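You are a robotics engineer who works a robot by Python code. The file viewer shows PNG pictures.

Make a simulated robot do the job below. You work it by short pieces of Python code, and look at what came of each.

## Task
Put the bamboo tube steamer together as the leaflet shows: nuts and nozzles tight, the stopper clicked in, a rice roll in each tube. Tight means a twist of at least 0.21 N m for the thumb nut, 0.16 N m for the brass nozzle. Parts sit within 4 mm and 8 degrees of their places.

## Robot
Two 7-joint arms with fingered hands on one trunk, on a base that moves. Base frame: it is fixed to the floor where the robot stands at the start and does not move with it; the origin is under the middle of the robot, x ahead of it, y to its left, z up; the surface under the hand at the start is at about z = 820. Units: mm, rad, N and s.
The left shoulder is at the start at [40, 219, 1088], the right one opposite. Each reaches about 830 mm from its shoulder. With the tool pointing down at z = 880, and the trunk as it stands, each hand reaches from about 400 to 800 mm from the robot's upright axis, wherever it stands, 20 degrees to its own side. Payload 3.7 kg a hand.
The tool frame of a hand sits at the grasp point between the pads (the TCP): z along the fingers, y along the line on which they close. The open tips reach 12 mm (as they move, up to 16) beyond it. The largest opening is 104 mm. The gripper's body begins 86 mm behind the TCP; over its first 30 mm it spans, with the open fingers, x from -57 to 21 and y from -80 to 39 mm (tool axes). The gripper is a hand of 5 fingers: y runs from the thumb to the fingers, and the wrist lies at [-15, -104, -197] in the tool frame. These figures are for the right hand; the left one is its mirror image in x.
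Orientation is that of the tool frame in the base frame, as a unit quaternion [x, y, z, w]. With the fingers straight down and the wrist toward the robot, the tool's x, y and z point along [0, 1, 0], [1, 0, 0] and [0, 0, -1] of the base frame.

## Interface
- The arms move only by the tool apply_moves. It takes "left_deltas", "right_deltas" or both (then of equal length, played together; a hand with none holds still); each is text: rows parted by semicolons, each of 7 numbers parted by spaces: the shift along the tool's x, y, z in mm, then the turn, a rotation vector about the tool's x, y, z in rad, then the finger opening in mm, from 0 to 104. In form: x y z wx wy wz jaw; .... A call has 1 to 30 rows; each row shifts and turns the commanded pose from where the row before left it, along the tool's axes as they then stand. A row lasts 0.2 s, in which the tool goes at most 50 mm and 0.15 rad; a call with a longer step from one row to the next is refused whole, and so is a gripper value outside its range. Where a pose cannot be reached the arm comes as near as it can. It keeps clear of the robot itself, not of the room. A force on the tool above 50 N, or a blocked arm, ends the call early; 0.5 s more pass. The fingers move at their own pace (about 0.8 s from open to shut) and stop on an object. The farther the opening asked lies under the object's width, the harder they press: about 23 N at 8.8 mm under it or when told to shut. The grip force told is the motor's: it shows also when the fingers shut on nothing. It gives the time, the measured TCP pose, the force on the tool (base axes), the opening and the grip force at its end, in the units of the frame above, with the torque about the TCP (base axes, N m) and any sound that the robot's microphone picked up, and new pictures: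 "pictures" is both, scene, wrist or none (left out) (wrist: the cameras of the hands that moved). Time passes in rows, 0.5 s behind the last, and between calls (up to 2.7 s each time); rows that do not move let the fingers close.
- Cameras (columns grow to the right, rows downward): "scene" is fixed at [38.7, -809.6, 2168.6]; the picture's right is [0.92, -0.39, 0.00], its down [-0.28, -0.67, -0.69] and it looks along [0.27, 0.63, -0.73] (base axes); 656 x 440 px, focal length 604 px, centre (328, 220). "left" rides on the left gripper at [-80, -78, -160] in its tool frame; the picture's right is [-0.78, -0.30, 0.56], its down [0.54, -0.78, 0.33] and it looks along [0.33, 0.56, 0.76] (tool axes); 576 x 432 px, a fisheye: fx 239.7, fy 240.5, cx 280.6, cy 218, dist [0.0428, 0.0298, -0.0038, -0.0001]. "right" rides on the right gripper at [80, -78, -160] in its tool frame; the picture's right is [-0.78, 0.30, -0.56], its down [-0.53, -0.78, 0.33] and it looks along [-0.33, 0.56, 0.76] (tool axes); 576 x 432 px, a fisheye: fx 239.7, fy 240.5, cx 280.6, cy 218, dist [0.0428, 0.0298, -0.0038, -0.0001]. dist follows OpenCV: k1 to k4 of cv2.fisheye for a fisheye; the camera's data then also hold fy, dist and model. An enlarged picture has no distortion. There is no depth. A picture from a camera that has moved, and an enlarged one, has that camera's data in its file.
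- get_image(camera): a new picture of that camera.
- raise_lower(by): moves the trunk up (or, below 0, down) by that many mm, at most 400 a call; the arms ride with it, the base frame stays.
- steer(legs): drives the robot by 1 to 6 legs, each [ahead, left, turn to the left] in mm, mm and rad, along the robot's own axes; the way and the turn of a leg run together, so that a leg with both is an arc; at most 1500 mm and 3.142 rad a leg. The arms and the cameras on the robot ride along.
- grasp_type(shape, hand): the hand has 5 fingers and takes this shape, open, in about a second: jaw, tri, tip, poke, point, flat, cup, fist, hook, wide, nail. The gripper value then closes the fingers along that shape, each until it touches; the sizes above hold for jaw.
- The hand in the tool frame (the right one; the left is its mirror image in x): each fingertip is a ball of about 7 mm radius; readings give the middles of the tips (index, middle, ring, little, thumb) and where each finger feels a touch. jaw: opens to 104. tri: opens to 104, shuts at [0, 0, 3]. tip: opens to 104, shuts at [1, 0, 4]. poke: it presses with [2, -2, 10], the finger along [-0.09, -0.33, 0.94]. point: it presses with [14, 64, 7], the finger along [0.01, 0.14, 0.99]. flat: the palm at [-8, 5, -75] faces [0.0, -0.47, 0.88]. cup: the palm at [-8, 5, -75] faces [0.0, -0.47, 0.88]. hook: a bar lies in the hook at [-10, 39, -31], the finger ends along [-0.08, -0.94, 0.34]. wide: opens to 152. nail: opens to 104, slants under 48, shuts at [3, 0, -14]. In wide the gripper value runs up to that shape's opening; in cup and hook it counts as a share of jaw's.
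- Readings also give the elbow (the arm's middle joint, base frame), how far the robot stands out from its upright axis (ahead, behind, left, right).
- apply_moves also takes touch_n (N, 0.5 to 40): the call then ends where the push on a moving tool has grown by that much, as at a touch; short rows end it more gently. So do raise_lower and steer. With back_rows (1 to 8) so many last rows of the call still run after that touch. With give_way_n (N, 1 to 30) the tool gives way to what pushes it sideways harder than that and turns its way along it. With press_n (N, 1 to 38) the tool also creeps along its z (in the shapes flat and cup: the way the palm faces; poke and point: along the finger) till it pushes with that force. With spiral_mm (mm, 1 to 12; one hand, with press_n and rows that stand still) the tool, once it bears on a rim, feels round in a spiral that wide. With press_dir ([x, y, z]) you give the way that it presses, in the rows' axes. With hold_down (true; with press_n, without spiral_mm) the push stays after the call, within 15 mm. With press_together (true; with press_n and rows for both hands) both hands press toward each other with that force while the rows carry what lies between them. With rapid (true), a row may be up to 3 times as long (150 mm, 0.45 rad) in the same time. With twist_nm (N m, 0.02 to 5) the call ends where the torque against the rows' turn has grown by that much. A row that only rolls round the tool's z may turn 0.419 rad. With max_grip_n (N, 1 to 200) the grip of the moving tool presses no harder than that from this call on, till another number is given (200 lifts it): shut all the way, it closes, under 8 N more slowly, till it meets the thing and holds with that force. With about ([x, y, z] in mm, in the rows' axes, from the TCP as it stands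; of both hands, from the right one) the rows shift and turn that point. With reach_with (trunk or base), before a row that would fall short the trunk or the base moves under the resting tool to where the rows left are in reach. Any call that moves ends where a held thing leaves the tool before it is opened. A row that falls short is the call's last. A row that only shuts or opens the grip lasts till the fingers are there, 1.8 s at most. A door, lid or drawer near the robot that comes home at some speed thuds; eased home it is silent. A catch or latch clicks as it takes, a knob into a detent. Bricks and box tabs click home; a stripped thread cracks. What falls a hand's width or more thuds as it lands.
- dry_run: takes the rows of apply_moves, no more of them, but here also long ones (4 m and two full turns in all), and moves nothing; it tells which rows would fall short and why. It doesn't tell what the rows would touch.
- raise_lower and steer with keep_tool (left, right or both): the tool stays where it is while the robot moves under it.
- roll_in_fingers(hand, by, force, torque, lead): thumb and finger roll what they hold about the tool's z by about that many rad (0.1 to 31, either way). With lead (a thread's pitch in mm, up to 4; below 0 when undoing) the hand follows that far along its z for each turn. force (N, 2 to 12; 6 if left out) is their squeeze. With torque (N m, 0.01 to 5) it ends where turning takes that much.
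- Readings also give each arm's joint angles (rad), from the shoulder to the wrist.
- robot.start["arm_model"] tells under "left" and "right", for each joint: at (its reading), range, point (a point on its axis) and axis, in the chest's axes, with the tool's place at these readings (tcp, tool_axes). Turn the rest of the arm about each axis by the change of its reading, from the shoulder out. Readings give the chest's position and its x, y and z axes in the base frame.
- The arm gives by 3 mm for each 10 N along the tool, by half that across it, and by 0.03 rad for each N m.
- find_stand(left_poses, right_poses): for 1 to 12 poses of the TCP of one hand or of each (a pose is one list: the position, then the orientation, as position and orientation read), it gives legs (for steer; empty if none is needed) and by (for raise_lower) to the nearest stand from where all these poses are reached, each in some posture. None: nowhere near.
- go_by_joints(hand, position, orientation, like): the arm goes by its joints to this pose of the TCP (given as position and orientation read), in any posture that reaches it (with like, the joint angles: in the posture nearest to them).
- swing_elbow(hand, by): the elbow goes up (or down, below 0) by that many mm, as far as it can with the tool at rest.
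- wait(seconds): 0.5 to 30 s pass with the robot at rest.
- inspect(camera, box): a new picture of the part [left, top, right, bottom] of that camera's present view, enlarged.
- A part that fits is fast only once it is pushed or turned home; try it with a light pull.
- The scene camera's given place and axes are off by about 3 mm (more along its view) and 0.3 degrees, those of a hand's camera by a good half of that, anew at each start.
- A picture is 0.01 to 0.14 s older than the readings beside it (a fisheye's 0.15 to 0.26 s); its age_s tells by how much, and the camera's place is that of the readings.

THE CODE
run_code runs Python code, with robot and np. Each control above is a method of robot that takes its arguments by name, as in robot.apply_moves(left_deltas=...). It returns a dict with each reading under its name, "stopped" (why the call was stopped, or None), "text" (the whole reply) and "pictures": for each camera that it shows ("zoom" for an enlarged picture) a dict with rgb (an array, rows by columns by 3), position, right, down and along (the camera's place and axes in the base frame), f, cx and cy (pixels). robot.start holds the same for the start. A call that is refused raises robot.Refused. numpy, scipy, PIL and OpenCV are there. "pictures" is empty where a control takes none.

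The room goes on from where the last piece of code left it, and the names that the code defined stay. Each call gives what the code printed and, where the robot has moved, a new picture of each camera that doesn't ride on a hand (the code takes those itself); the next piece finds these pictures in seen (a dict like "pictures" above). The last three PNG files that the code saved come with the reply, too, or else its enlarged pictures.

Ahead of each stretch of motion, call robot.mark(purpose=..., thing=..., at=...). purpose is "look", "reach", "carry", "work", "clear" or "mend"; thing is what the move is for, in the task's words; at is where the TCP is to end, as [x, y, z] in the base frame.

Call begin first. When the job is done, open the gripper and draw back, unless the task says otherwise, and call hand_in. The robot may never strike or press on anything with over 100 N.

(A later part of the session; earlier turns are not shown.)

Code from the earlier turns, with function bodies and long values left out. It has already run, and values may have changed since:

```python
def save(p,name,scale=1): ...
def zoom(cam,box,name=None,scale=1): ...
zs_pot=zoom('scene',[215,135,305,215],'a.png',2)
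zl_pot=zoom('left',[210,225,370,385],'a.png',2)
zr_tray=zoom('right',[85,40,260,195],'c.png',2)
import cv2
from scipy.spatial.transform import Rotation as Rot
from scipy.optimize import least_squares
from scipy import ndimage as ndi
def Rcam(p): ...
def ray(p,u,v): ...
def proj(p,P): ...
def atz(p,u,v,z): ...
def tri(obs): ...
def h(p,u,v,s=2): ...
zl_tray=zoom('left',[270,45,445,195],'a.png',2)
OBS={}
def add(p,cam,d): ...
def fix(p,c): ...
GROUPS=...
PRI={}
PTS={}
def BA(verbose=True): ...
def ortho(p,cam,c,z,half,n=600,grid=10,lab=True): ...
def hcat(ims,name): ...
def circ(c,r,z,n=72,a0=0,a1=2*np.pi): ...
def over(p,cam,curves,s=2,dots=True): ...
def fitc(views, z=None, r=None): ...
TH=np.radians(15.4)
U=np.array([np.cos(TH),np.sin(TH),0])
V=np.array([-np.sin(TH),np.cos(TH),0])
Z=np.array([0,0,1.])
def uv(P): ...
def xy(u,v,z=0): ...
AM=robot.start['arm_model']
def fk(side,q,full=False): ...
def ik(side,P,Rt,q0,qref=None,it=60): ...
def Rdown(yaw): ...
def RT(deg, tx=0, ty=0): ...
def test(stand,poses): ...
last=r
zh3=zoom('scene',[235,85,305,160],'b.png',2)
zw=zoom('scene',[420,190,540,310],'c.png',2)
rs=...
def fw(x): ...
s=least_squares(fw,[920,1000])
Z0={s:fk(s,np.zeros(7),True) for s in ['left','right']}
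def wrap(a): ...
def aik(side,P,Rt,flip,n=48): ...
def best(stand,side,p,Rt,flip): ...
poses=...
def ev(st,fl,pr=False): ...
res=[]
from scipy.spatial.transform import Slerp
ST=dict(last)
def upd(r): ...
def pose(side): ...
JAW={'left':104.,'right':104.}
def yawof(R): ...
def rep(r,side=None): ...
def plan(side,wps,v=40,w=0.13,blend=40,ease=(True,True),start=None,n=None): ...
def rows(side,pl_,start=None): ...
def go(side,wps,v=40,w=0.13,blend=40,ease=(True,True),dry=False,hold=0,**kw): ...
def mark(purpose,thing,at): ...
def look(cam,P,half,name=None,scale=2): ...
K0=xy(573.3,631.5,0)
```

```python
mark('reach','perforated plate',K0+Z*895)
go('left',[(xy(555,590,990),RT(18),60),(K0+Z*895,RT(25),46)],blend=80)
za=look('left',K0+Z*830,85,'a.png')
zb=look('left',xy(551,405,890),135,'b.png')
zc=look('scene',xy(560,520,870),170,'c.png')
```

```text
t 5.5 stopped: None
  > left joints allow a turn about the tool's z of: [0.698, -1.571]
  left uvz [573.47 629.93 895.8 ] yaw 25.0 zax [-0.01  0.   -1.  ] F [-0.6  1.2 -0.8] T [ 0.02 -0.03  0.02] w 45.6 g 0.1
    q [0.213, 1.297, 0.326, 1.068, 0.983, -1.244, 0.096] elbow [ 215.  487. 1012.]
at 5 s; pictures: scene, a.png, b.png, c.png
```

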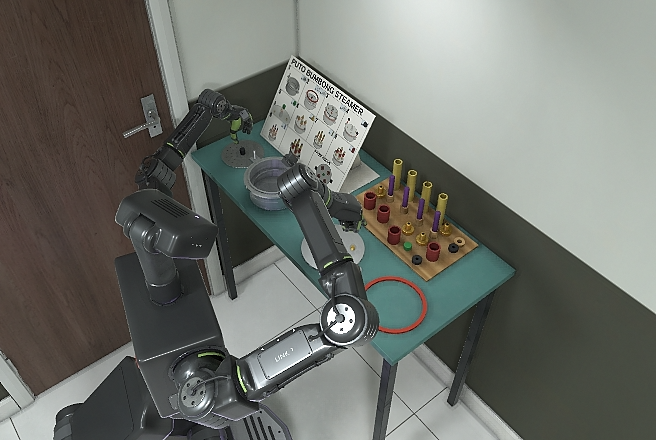

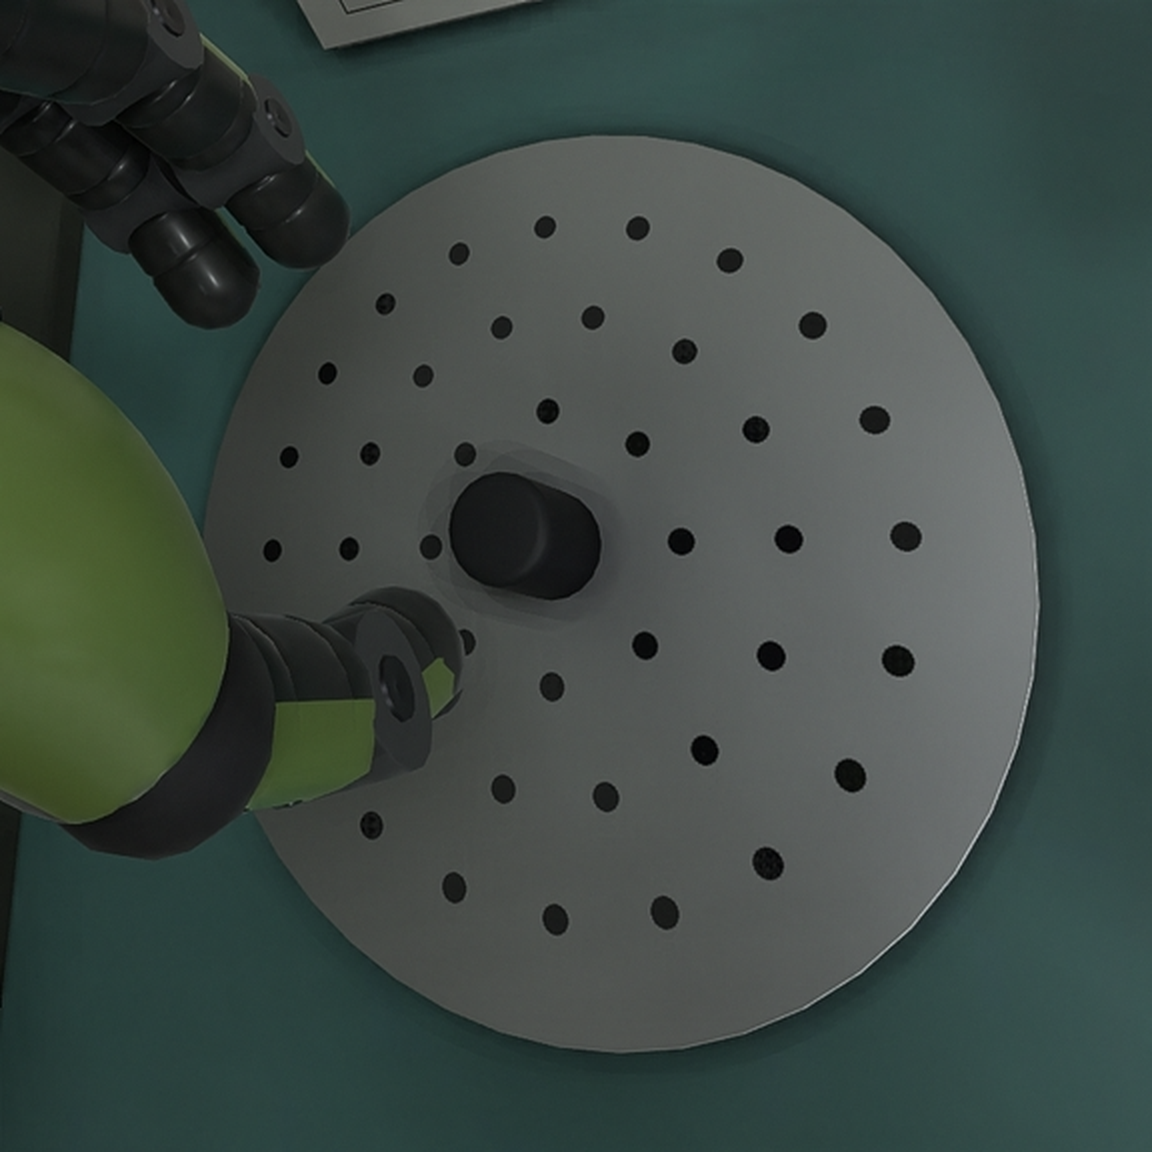

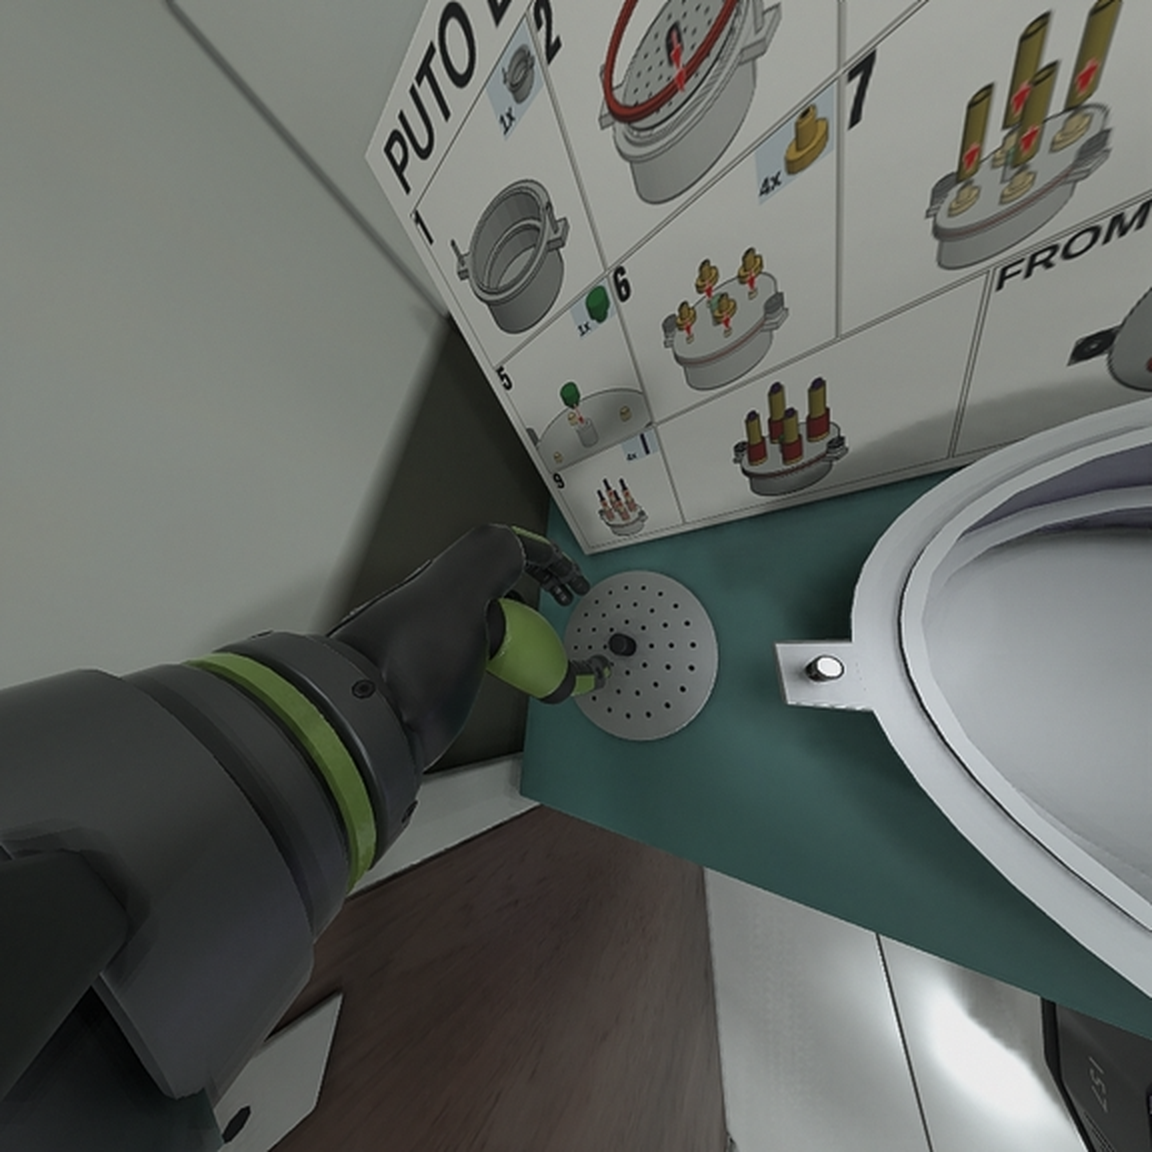

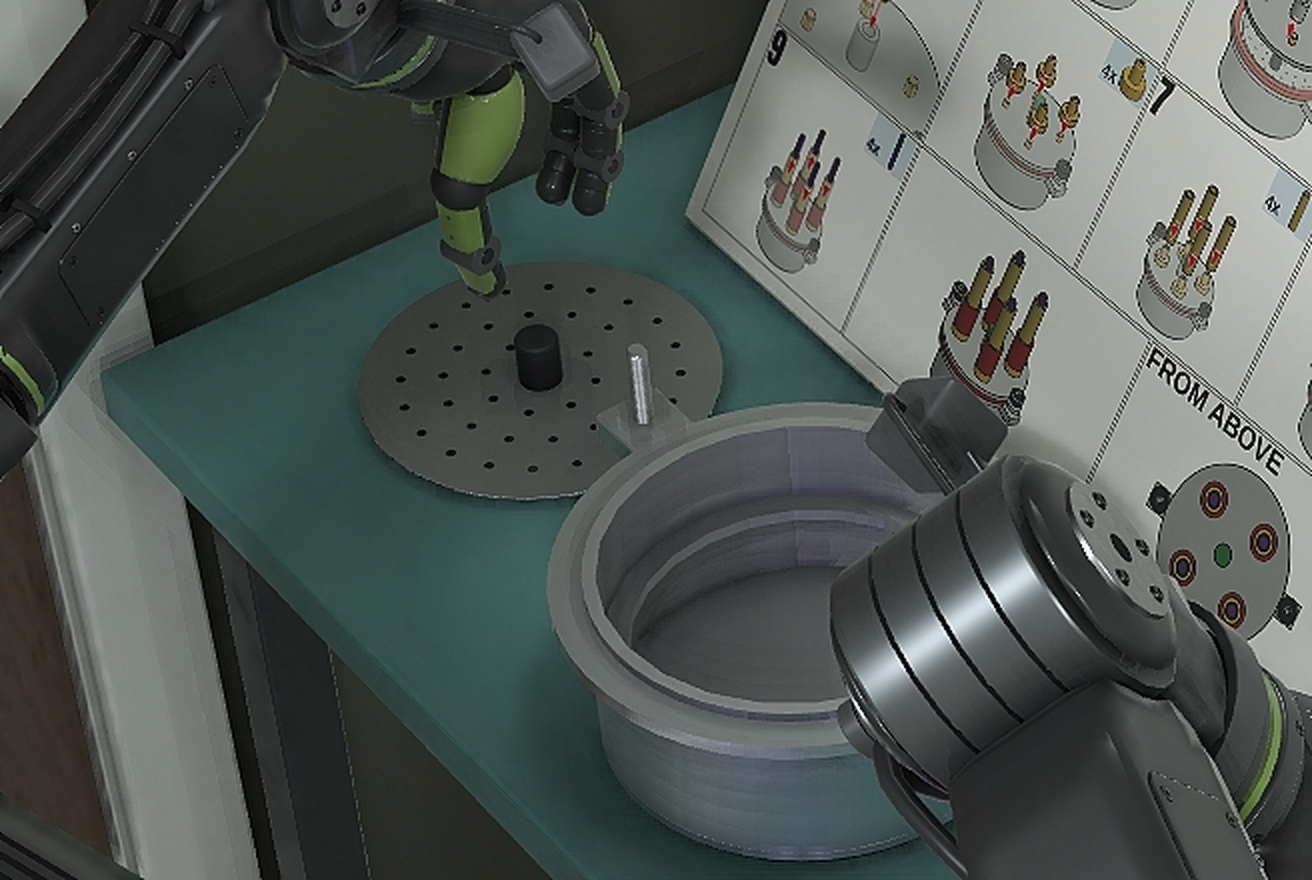

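```python
def blobs(p,amin,amax,k=15,thr=12):
    g=cv2.cvtColor(p['rgb'],cv2.COLOR_RGB2GRAY).astype(np.float32)
    bg=cv2.medianBlur(g.astype(np.uint8),k*2+1).astype(np.float32); d=(bg-g)/(bg+5)
    lab,n=ndi.label(d>0.3); out=[]
    for i in range(1,n+1):
        m=lab==i; a=m.sum()
        if amin<=a<=amax:
            m2=ndi.binary_dilation(m,iterations=1); w_=np.clip(d,0,None)*m2; yy,xx=ndi.center_of_mass(w_); out.append((xx,yy))
    return out
zs_pl=look('scene',K0+Z*822,78); zs_pl['cam']='scene'; zl_pot['cam']='left'
sets=[]
for p,am in [(za,(40,260)),(zs_pl,(25,140)),(zl_pot,(8,60))]:
    B=blobs(p,*am); W=np.array([atz(fix(p,p['cam']),u,v,822.5) for u,v in B]); rr=np.linalg.norm(W[:,:2]-K0[:2],axis=1)
    ok=(np.abs(rr-57)<4)|(np.abs(rr-39)<4); sets.append((p,np.array(B)[ok],W[ok])); print(len(B),ok.sum(),np.sort(rr).round())
n=0
for b,w_ in list(zip(sets[0][1],sets[0][2]))[::2]:
    o=[('left',za,b[0],b[1])]
    for p,B,W in sets[1:]:
        d=np.linalg.norm(W-w_,axis=1); i=d.argmin()
        if d[i]<5: o.append((p['cam'],p,B[i][0],B[i][1]))
    if len(o)==3: OBS['h%d'%n]=o; n+=1
GROUPS.append(['h%d'%i for i in range(n)])
zsl=look('left',PTS['sL']-Z*10,35,'a.png')
add(za,'left',dict(knob=(497,530))); 
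zsl2=look('scene',PTS['sL']-Z*10,40,'b.png')
print(n)
```

```text
59 18 [  9.  16.  16.  18.  19.  21.  22.  24.  25.  27.  28.  30.  35.  35.  36.  36.  37.  37.  39.  39.  41.  43.  44.  44.  45.  52.  52.  52.  53.  53.  54.
  55.  55.  56.  57.  58.  59.  60.  61.  61.  61.  62.  62.  68.  71.  86.  88.  91.  97. 102. 111. 114. 116. 120. 123. 128. 139. 169. 179.]
57 29 [ 20.  21.  22.  24.  24.  25.  25.  26.  26.  37.  37.  37.  38.  38.  39.  40.  41.  42.  42.  42.  49.  53.  54.  54.  54.  54.  54.  55.  55.  56.  56.
  57.  57.  58.  58.  58.  59.  59.  59.  64.  75. 110. 110. 112. 112. 114. 115. 116. 121. 126. 136. 143. 151. 152. 160. 160. 166.]
96 34 [ 22.  22.  23.  23.  24.  24.  38.  38.  39.  39.  39.  39.  39.  40.  40.  40.  40.  41.  41.  41.  55.  55.  55.  55.  55.  56.  56.  56.  56.  56.  56.
  56.  56.  57.  57.  57.  57.  57.  57.  58.  65.  66.  74.  74.  75.  88.  92. 113. 115. 118. 120. 122. 123. 125. 126. 132. 135. 136. 150. 167. 171. 174.
 176. 176. 177. 178. 179. 187. 187. 189. 195. 200. 212. 213. 249. 252. 266. 268. 272. 273. 287. 288. 290. 293. 295. 299. 303. 307. 313. 314. 319. 321. 330.
 404. 405. 414.]
7
at 5 s; pictures: a.png, b.png
```

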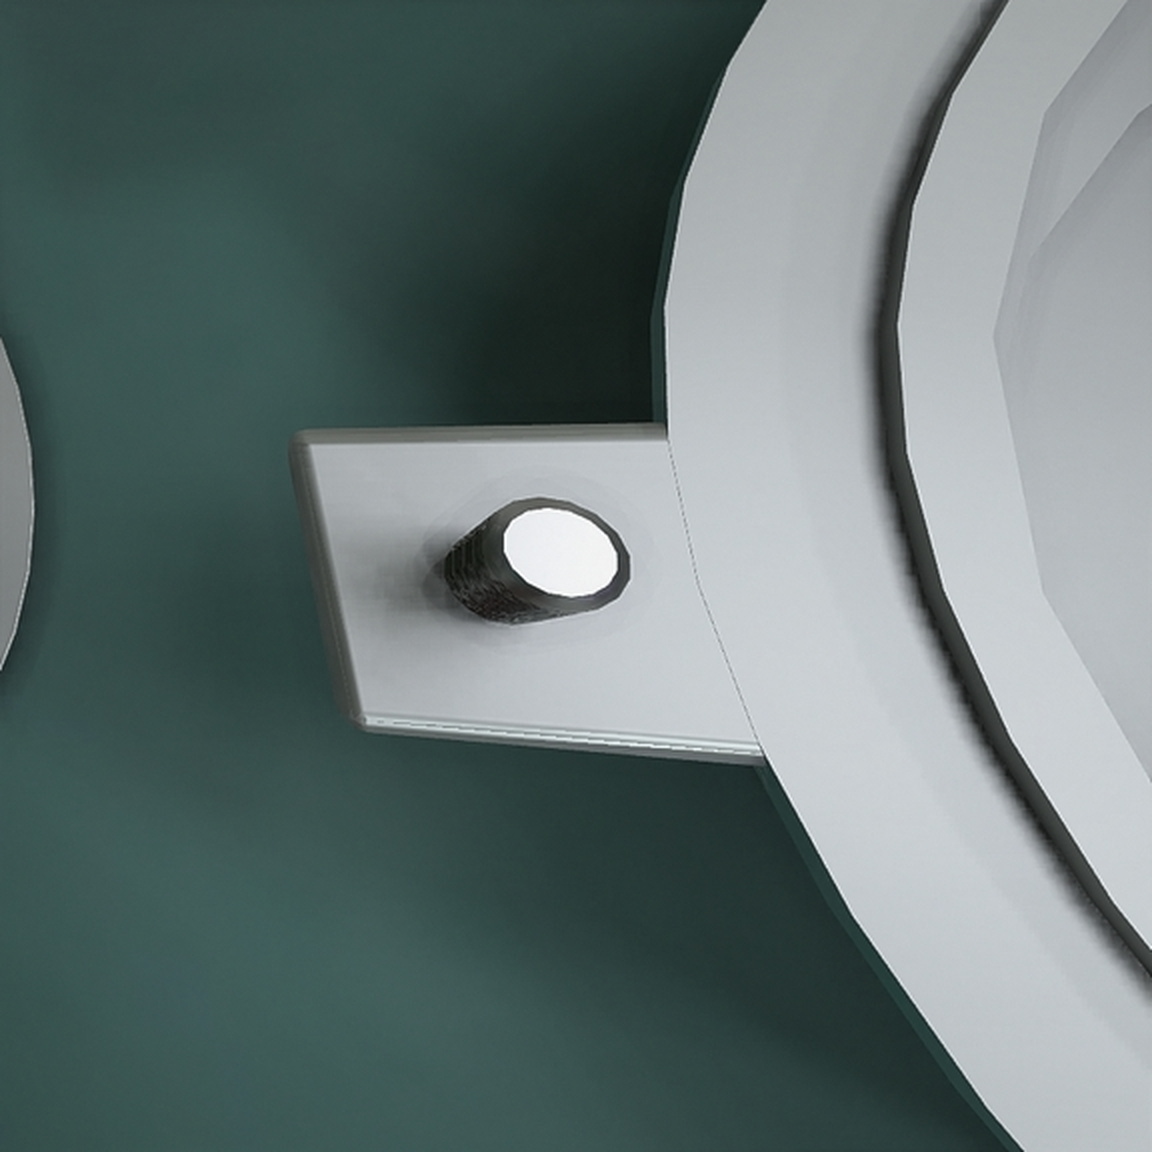

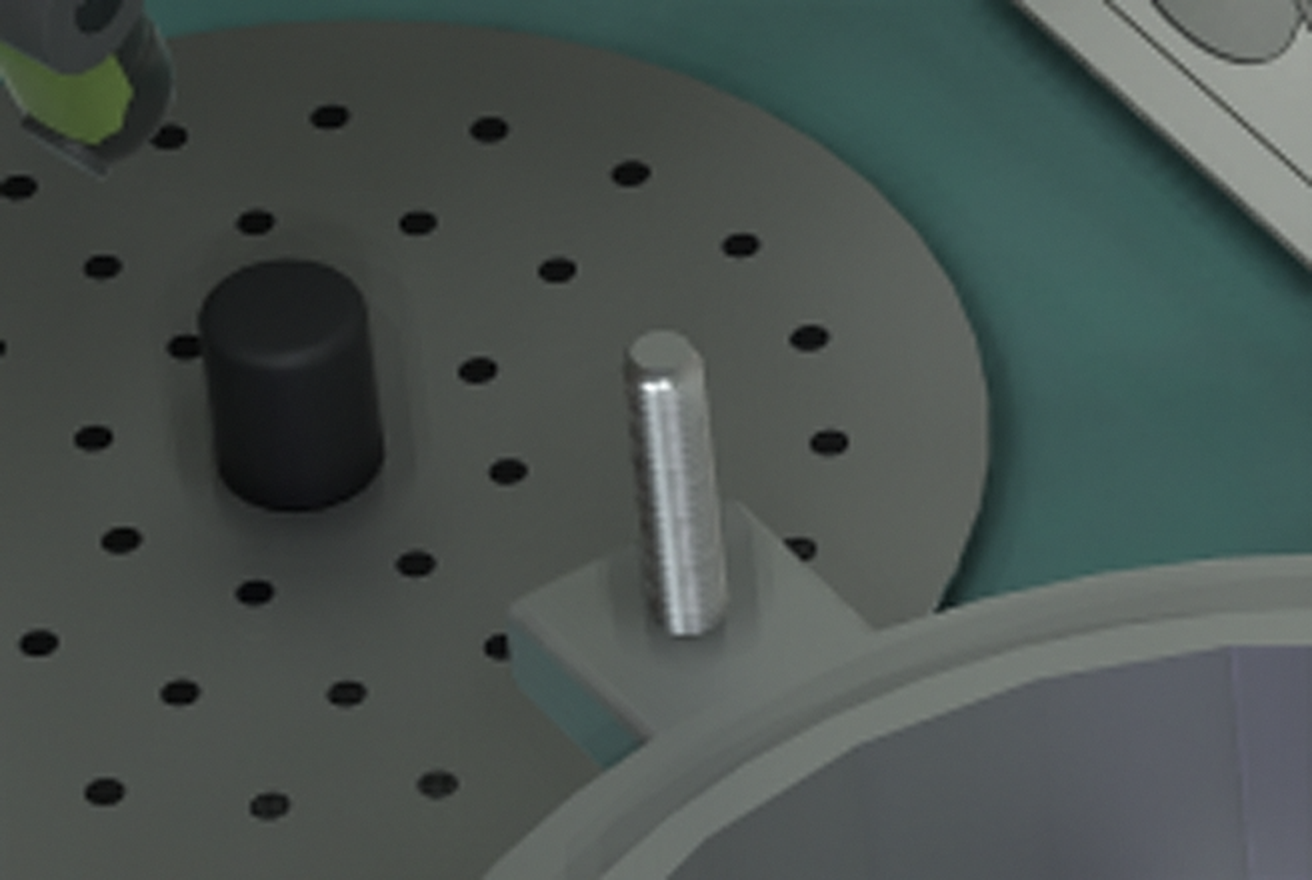

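```python
for i in range(n): OBS.pop('h%d'%i)
GROUPS.pop()
Ha=[(545,227),(638,228),(730,260),(813,325),(875,420),(906,536),(898,661),(850,775),(768,863),(665,912),(555,919),(454,887),(371,825),(272,550),(289,457),(327,373),(385,303),(459,253)]
Hs=[(330,117),(489,129),(630,173),(740,245),(809,337),(829,442),(437,784),(270,805),(105,792),(169,136),(19,187)]
Hs2=[(478,87),(422,94),(371,111),(328,137),(299,170),(286,207),(290,244),(313,277),(351,303),(400,319),(457,324),(515,316),(619,131),(643,163),(650,199)]
Hl=[(256,613),(222,622),(190,644),(164,679),(146,723),(137,775),(137,828),(148,880),(169,924),(199,956),(235,972),(273,969),(309,947),(339,907),(359,855),(367,796),(362,738)]
def bp(p,c,L,z): return np.array([atz(fix(p,c),*h(p,u,v)[1:],z) for u,v in L])
Wa=bp(za,'left',Ha,822.5); n=0; g=[]
for (u,v),w_ in list(zip(Ha,Wa))[::2]:
    k='h%d'%n; add(za,'left',{k:(u,v)})
    for p,c,L in [(zs_pot,'scene',Hs2),(zl_pot,'left',Hl)]:
        d=np.linalg.norm(bp(p,c,L,822.5)-w_,axis=1); i=d.argmin(); print(round(d[i],1),end=' ')
        if d[i]<7: add(p,c,{k:L[i]})
    g.append(k); n+=1
GROUPS.append(g)
add(zsl,'left',dict(sL=(560,552))); add(zsl2,'scene',dict(sL=(661,353)))
p,R=pose('left'); ft=np.array(ST['left_fingertips'])@R.T+p
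add(za,'left',dict(fi=(303,222),fm=(209,279))); add(zc,'scene',dict(fi=(589,197),fm=(552,187)))
PRI['fi']=(ft[0],[1,1,1]); PRI['fm']=(ft[1],[1,1,1]); print(ft[:2])
_=BA(False)
for k in ['sL','sR','knob','fi','fm','neck','eL','eR','c1','T1','N4']+g: print(k,uv(PTS[k]))
print('plate',fitc([(za,'left',Ha)],z=PTS['h0'][2]))
```

```text
3.1 4.0 3.2 4.1 31.4 30.4 3.8 4.8 3.8 4.8 4.2 4.8 4.4 4.7 3.6 4.5 14.5 4.1 [[414.24 771.89 891.53]
 [402.34 785.13 892.11]]
cal [[-2.59 -1.23  8.62 -4.05 -0.88 -6.25]
 [ 0.48  0.31 -1.01 -2.94  1.02 -3.12]
 [ 0.46  1.65  1.28 -1.45  0.7  -5.12]] cost 66.20915373016213
sL [545.77 506.96 929.39]
sR [544.18 295.58 929.3 ]
knob [567.11 625.6  845.56]
fi [603.92 633.53 892.57]
fm [597.63 650.32 891.51]
neck [546.89 108.35 854.08]
eL [545.98 214.02 827.73]
eR [548.     2.65 827.72]
c1 [ 675.92 -148.46  829.31]
T1 [857.35 180.64 940.07]
N4 [847.57 -51.95 864.51]
h0 [623.41 626.31 824.84]
h1 [613.02 593.37 824.8 ]
Traceback (most recent call last):
  File "code19", line 22, in <module>
    for k in ['sL','sR','knob','fi','fm','neck','eL','eR','c1','T1','N4']+g: print(k,uv(PTS[k]))
                                                                                        ~~~^^^
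KeyError: 'h2'
at 5 s; pictures: none, as the robot has not moved
```

```python
print(ST['left_fingertips'])
c,res_=fitc([(za,'left',Ha)],z=PTS['h0'][2]); print(uv(c[:2]),c[2],res_)
K=np.r_[c[:2],0]
mark('reach','perforated plate',K+Z*839)
go('left',[(K+Z*870,RT(25),42),(K+Z*839,RT(25),38)],v=18,blend=15)
def grip(side,jaw,f,n=1,**kw):
    r=robot.apply_moves(**{side+'_deltas':';'.join(['0 0 0 0 0 0 %.1f'%jaw]*n)},max_grip_n=f,**kw); JAW[side]=jaw; rep(r,side); print('    tips',ST[side+'_fingertips']); return r
za2=look('left',K+Z*835,45,'a.png')
```

```text
[[-9.2, 29.8, 4.1], [8.6, 29.3, 3.6], [25.4, -6.6, -54.4], [36.3, -8.2, -61.6], [-0.5, -31.7, 3.5]]
[567.37 626.28] 55.98117852048524 [-0.1 -0.1  0.   0.   0.   0.   0.   0.   0.  -0.  -0.  -0.   0.1 -0.  -0.1  0.1  0.1  0. ]
t 6.8 stopped: None
  > left joints allow a turn about the tool's z of: [0.698, -1.571]
  left uvz [567.71 627.47 839.5 ] yaw 24.9 zax [ 0. -0. -1.] F [-0.65  0.28  0.1 ] T [-0.01 -0.01 -0.01] w 37.8 g 0.2
    q [0.052, 1.199, 0.442, 1.105, 0.944, -1.159, 0.098] elbow [202. 484. 984.]
at 7 s; pictures: scene, a.png
```

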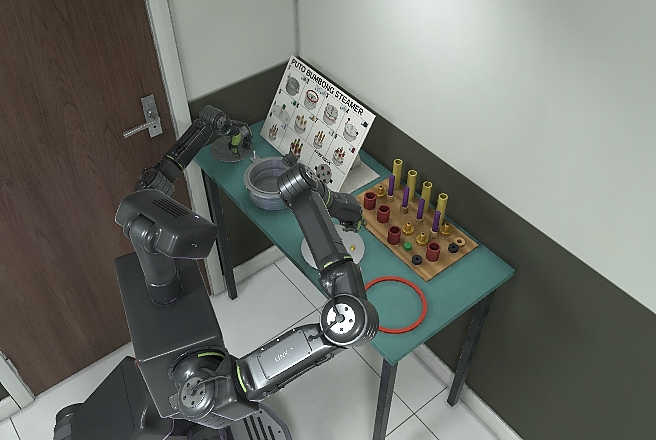

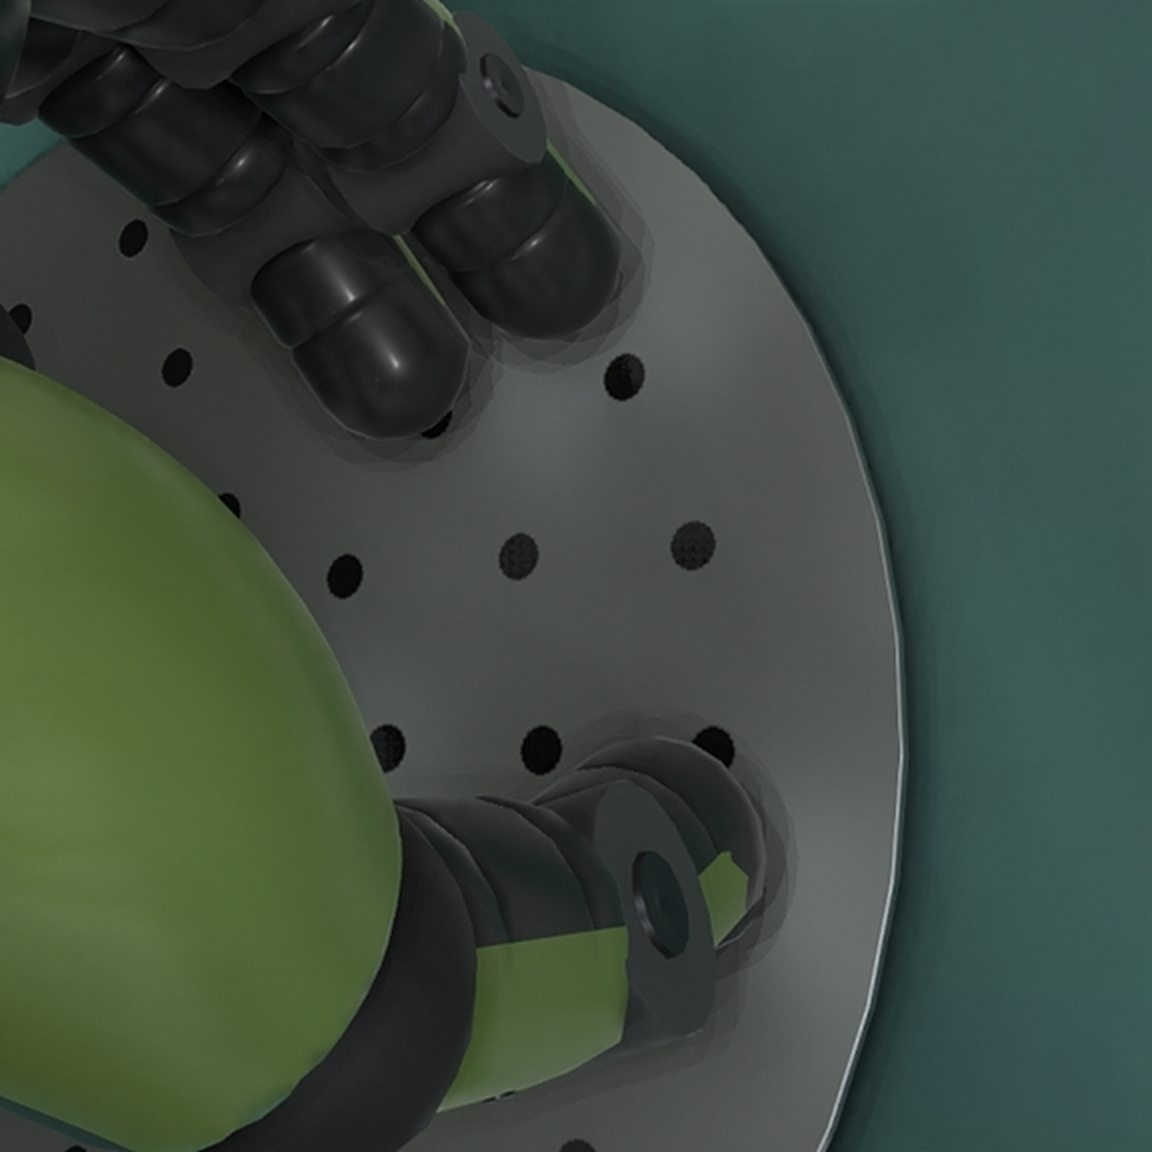

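```python
zc2=look('scene',xy(570,630,860),120,'a.png')
pl2=robot.get_image(camera='left')['pictures']['left']; save(pl2,'b.png',2)
print({k:v for k,v in pl2.items() if k!='rgb'}); print(uv(pl2['position']), uv(za['position']))
```

```text
{'position': array([ 371.1,  644.5, 1000. ]), 'right': array([ 0.28, -0.78, -0.56]), 'down': array([-0.94, -0.09, -0.34]), 'along': array([ 0.21,  0.61, -0.76]), 'f': 239.7, 'cx': 280.6, 'cy': 218.0, 'fy': 240.5, 'dist': array([ 0.04,  0.03, -0.  , -0.  ]), 'model': 'fisheye', 'age_s': 0.238}
[ 528.93  522.81 1000.  ] [ 537.15  524.8  1055.6 ]
at 7 s; pictures: a.png, b.png
```

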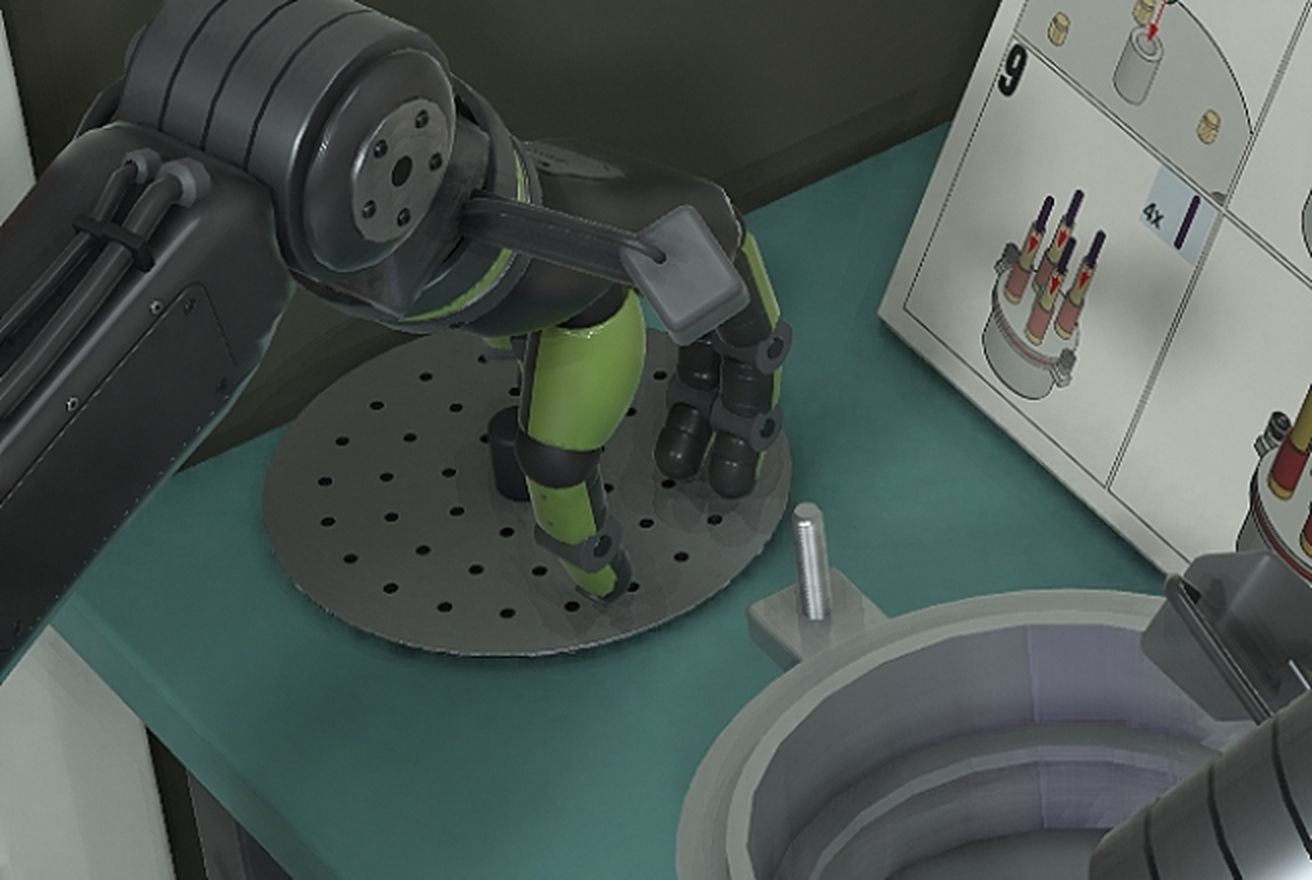

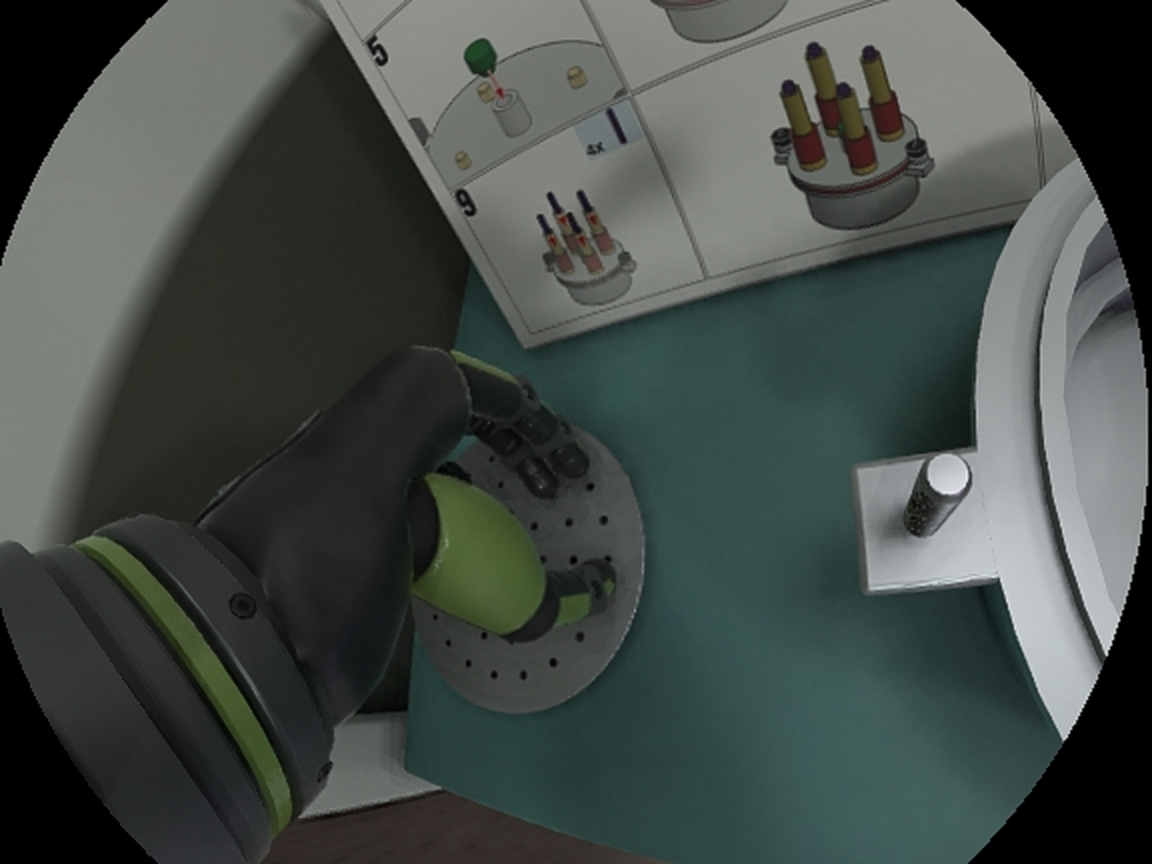

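```python
Hn=[(426,377),(377,405),(343,441),(325,481),(328,521),(350,559),(391,588),(445,607),(507,613),(572,606),(681,556),(714,520),(660,376)]
c,res_=fitc([(zc2,'scene',Hn)],z=824.8); print(uv(c[:2]),c[2],res_)
c2,res_=fitc([(za2,'left',[(624,377),(692,545),(713,748)])],z=824.8,r=56); print(uv(c2[:2]),res_)
c3,res_=fitc([(zs_pot,'scene',Hs2)],z=824.8); print('before',uv(c3[:2]),c3[2],res_)
print(ST['left_fingertips']); print(ST['text'])
print('stud',uv(atz(fix(pl2,'left'),*h(pl2,948,473)[1:],929.4)), uv(atz(fix(zc2,'scene'),*h(zc2,806,511)[1:],929.4)))
```

```text
[553.22 674.96] 55.723200361294474 [-0.   0.1 -0.2  0.1 -0.1  0.2 -0.   0.1 -0.   0.  -0.1  0.   0.1]
[553.22 673.76] [ 0. -0.  0.]
before [567.61 626.01] 55.89230136232258 [-0.  -0.1 -0.   0.2  0.  -0.1  0.1 -0.1 -0.   0.   0.1 -0.2 -0.1  0.   0.1]
[[-8.8, 25.6, 3.9], [9.0, 26.2, 3.5], [25.4, -6.6, -54.4], [36.4, -7.9, -61.2], [0.4, -26.1, 3.0]]
time_s: 6.8
left_position: [380.7, 755.7, 839.5]
left_orientation: [0.42, 0.907, 0.001, 0.002]
left_ft_force: [-0.7, 0.1, 0.1]
left_wrist_torque: [-0.01, -0.01, -0.01]
left_gripper_width: 37.8
left_grasp_force: 0.2
left_shape: tri
left_fingertips: [[-8.8, 25.6, 3.9], [9.0, 26.2, 3.5], [25.4, -6.6, -54.4], [36.4, -7.9, -61.2], [0.4, -26.1, 3.0]]
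left_joint angles: [0.052, 1.199, 0.442, 1.105, 0.944, -1.159, 0.098]
left_elbow: [65.7, 520.3, 983.8]
right_position: [425.0, 37.2, 1146.2]
right_orientation: [0.707, 0.707, -0.001, 0.0]
right_ft_force: [0.3, 0.7, 0.0]
right_wrist_torque: [0.01, -0.01, 0.01]
right_gripper_width: 103.7
right_grasp_force: 0.0
right_shape: nail
right_fingertips: [[1.2, 57.8, 2.3], [-8.5, -2.8, -46.7], [-25.4, -6.7, -55.2], [-35.8, -9.3, -61.4], [0.1, -60.5, 2.0]]
right_joint angles: [2.087, 0.182, -1.297, 1.627, -1.686, 1.826, -1.728]
right_elbow: [313.7, -258.3, 1248.3]
left joints allow a turn about the tool's z of: [0.698, -1.571]
trunk travel left (down, up): [-325.0, 146.0]
robot x, y, heading: [-1.6, -2.4, -0.003]
stands out: [492.0, 387.0, 818.0, 316.0]
chest position: [0.6, 2.6, 1086.6]
chest axes: [[1.0, 0.0, -0.0009], [0.0, 1.0, -0.0028], [0.0009, 0.0028, 1.0]]
stud [546.28 507.61 929.4 ] [545.79 507.29 929.4 ]
at 7 s; pictures: none, as the robot has not moved
```

```python
K=xy(553.2,674.0,0)
mark('mend','perforated plate',K+Z*839.5)
go('left',[(xy(565,645,842),RT(25),44),(K+Z*839.5,RT(25),40)],v=18,blend=15)
za3=look('left',K+Z*835,45,'a.png')
```

```text
t 8.2 stopped: None
  > left joints allow a turn about the tool's z of: [0.349, -1.396]
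  left uvz [552.8  672.75 840.6 ] yaw 24.9 zax [ 0.01 -0.   -1.  ] F [0.47 0.18 0.4 ] T [0.01 0.01 0.  ] w 40.8 g 0.0
    q [0.12, 1.237, 0.429, 0.904, 1.016, -1.117, -0.087] elbow [204. 484. 996.]
at 8 s; pictures: scene, a.png
```

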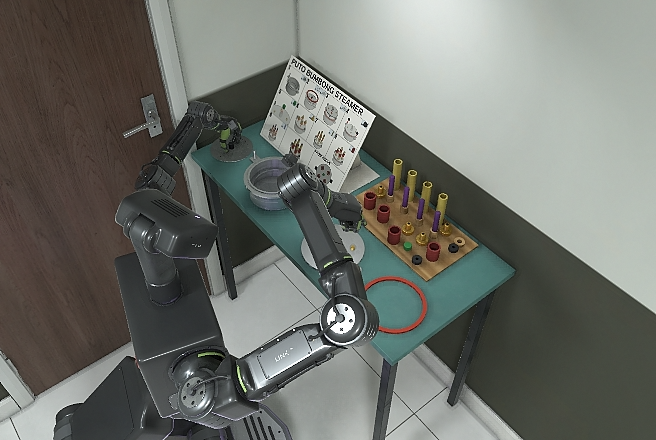

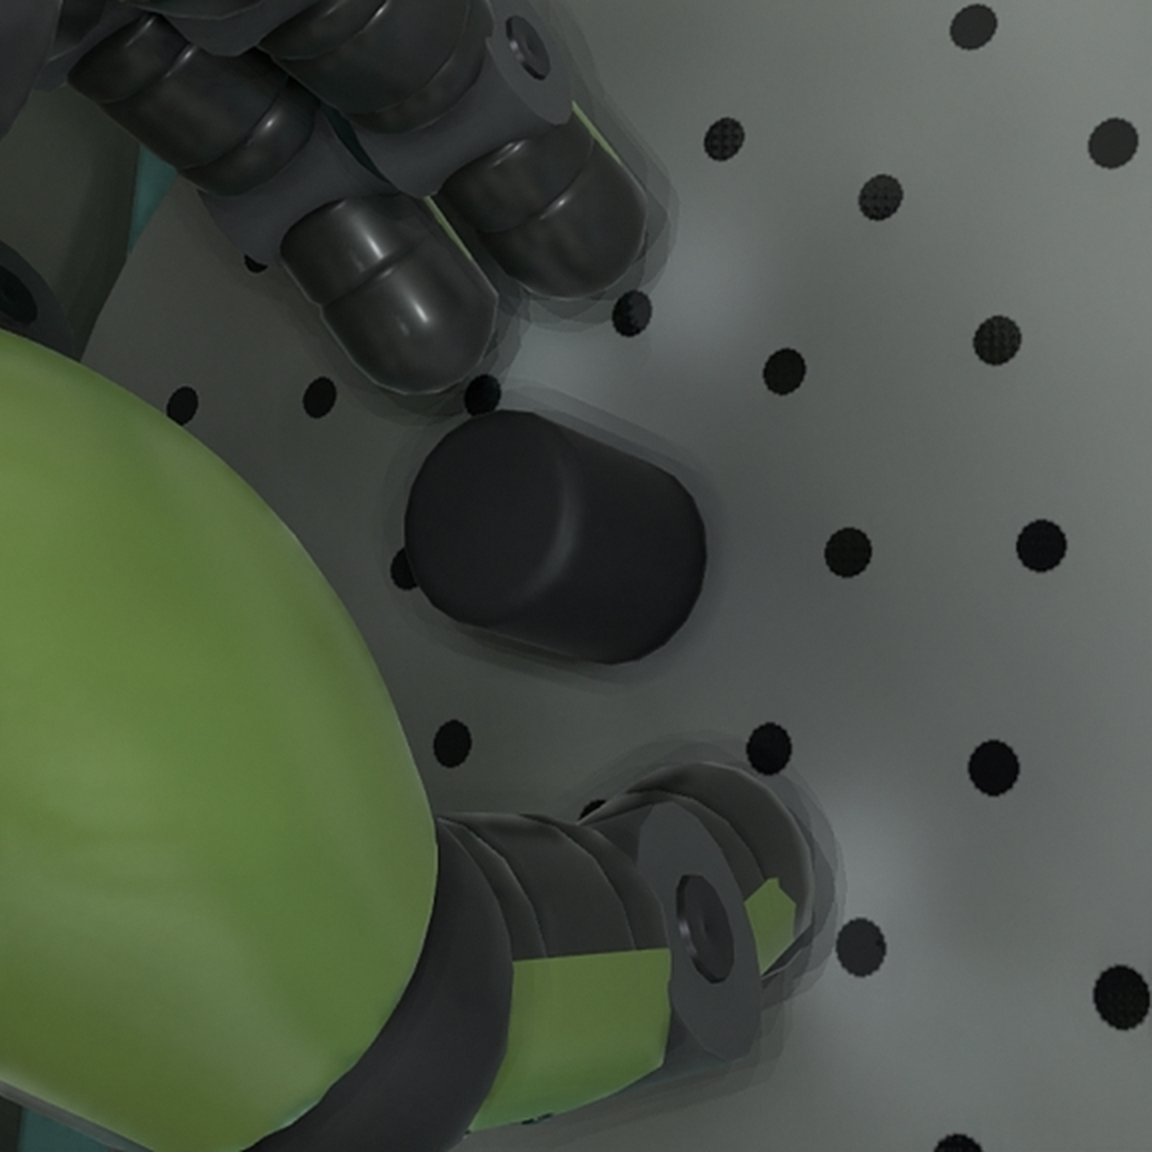

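```python
mark('reach','perforated plate',pose('left')[0])
grip('left',0,12)
PC=(PTS['sL']+PTS['sR'])/2; PC[2]=0; print(uv(PC))
if 12<ST['left_gripper_width']<24:
    mark('carry','perforated plate',PC+Z*872)
    p,R=pose('left')
    go('left',[(p+Z*30-V*3,),(xy(552,640,985),),(PC+Z*985,RT(15)),(PC+Z*935,)],v=[20,38,40,25],blend=45)
    za=look('left',PC+Z*910,105,'a.png'); zc=look('scene',PC+Z*900,110,'b.png')
```

```text
t 9.9 stopped: None
  > left joints allow a turn about the tool's z of: [0.349, -1.396]
  left uvz [552.32 672.89 840.7 ] yaw 24.9 zax [ 0.01 -0.   -1.  ] F [-0.37 -0.21 -0.1 ] T [0.01 0.02 0.  ] w 11.6 g 8.7
    q [0.117, 1.237, 0.435, 0.906, 1.014, -1.117, -0.087] elbow [207. 482. 991.]
     left_mean force [0.09, 0.03, 0.16]
     left_touch [[-4.1, 5.7, 4.6], [6.9, 10.0, 4.0], None, None, [0.4, -6.6, 2.8]]
    tips [[-9.0, 9.1, 4.4], [9.1, 15.5, 4.0], [24.7, -6.7, -56.9], [36.0, -8.2, -63.4], [-0.1, -12.7, 3.1]]
[544.97 401.27   0.  ]
at 10 s; pictures: scene
```

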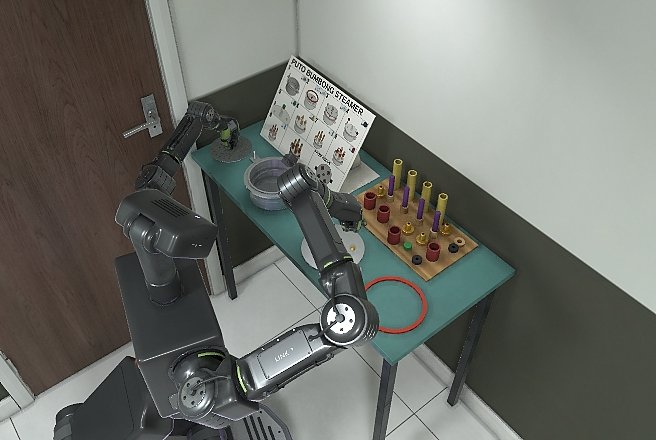

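```python
off=np.array([3.3,2.0,0])
mark('carry','perforated plate',PC+Z*872)
p,R=pose('left'); R1=RT(15); T=PC-R1@off
go('left',[(p+Z*30-V*3,),(xy(552,640,985),),(T+Z*985,R1),(T+Z*940,)],v=[20,38,40,25],blend=45)
print(ST['left_fingertips'])
za=look('left',PC+Z*910,105,'a.png'); zc=look('scene',PC+Z*900,110,'b.png')
```

```text
t 13.3 stopped: None
  > left joints allow a turn about the tool's z of: [1.92, -0.873]
  left uvz [545.39 396.19 938.5 ] yaw 15.0 zax [-0.    0.01 -1.  ] F [-0.45 -0.5  -1.9 ] T [ 0.    0.   -0.02] w 9.6 g 12.2
    q [0.068, 1.272, 0.361, 1.894, 0.965, -1.569, 0.653] elbow [ 204.  491. 1004.]
     left_touch [[-4.0, 4.1, 2.6], [8.5, 11.0, 3.4], None, None, [-0.2, -5.9, 1.4]]
[[-9.0, 5.3, 3.5], [9.1, 15.5, 4.0], [25.1, -5.1, -65.3], [36.7, -5.0, -71.0], [-0.2, -11.1, 1.8]]
at 13 s; pictures: scene, a.png, b.png
```

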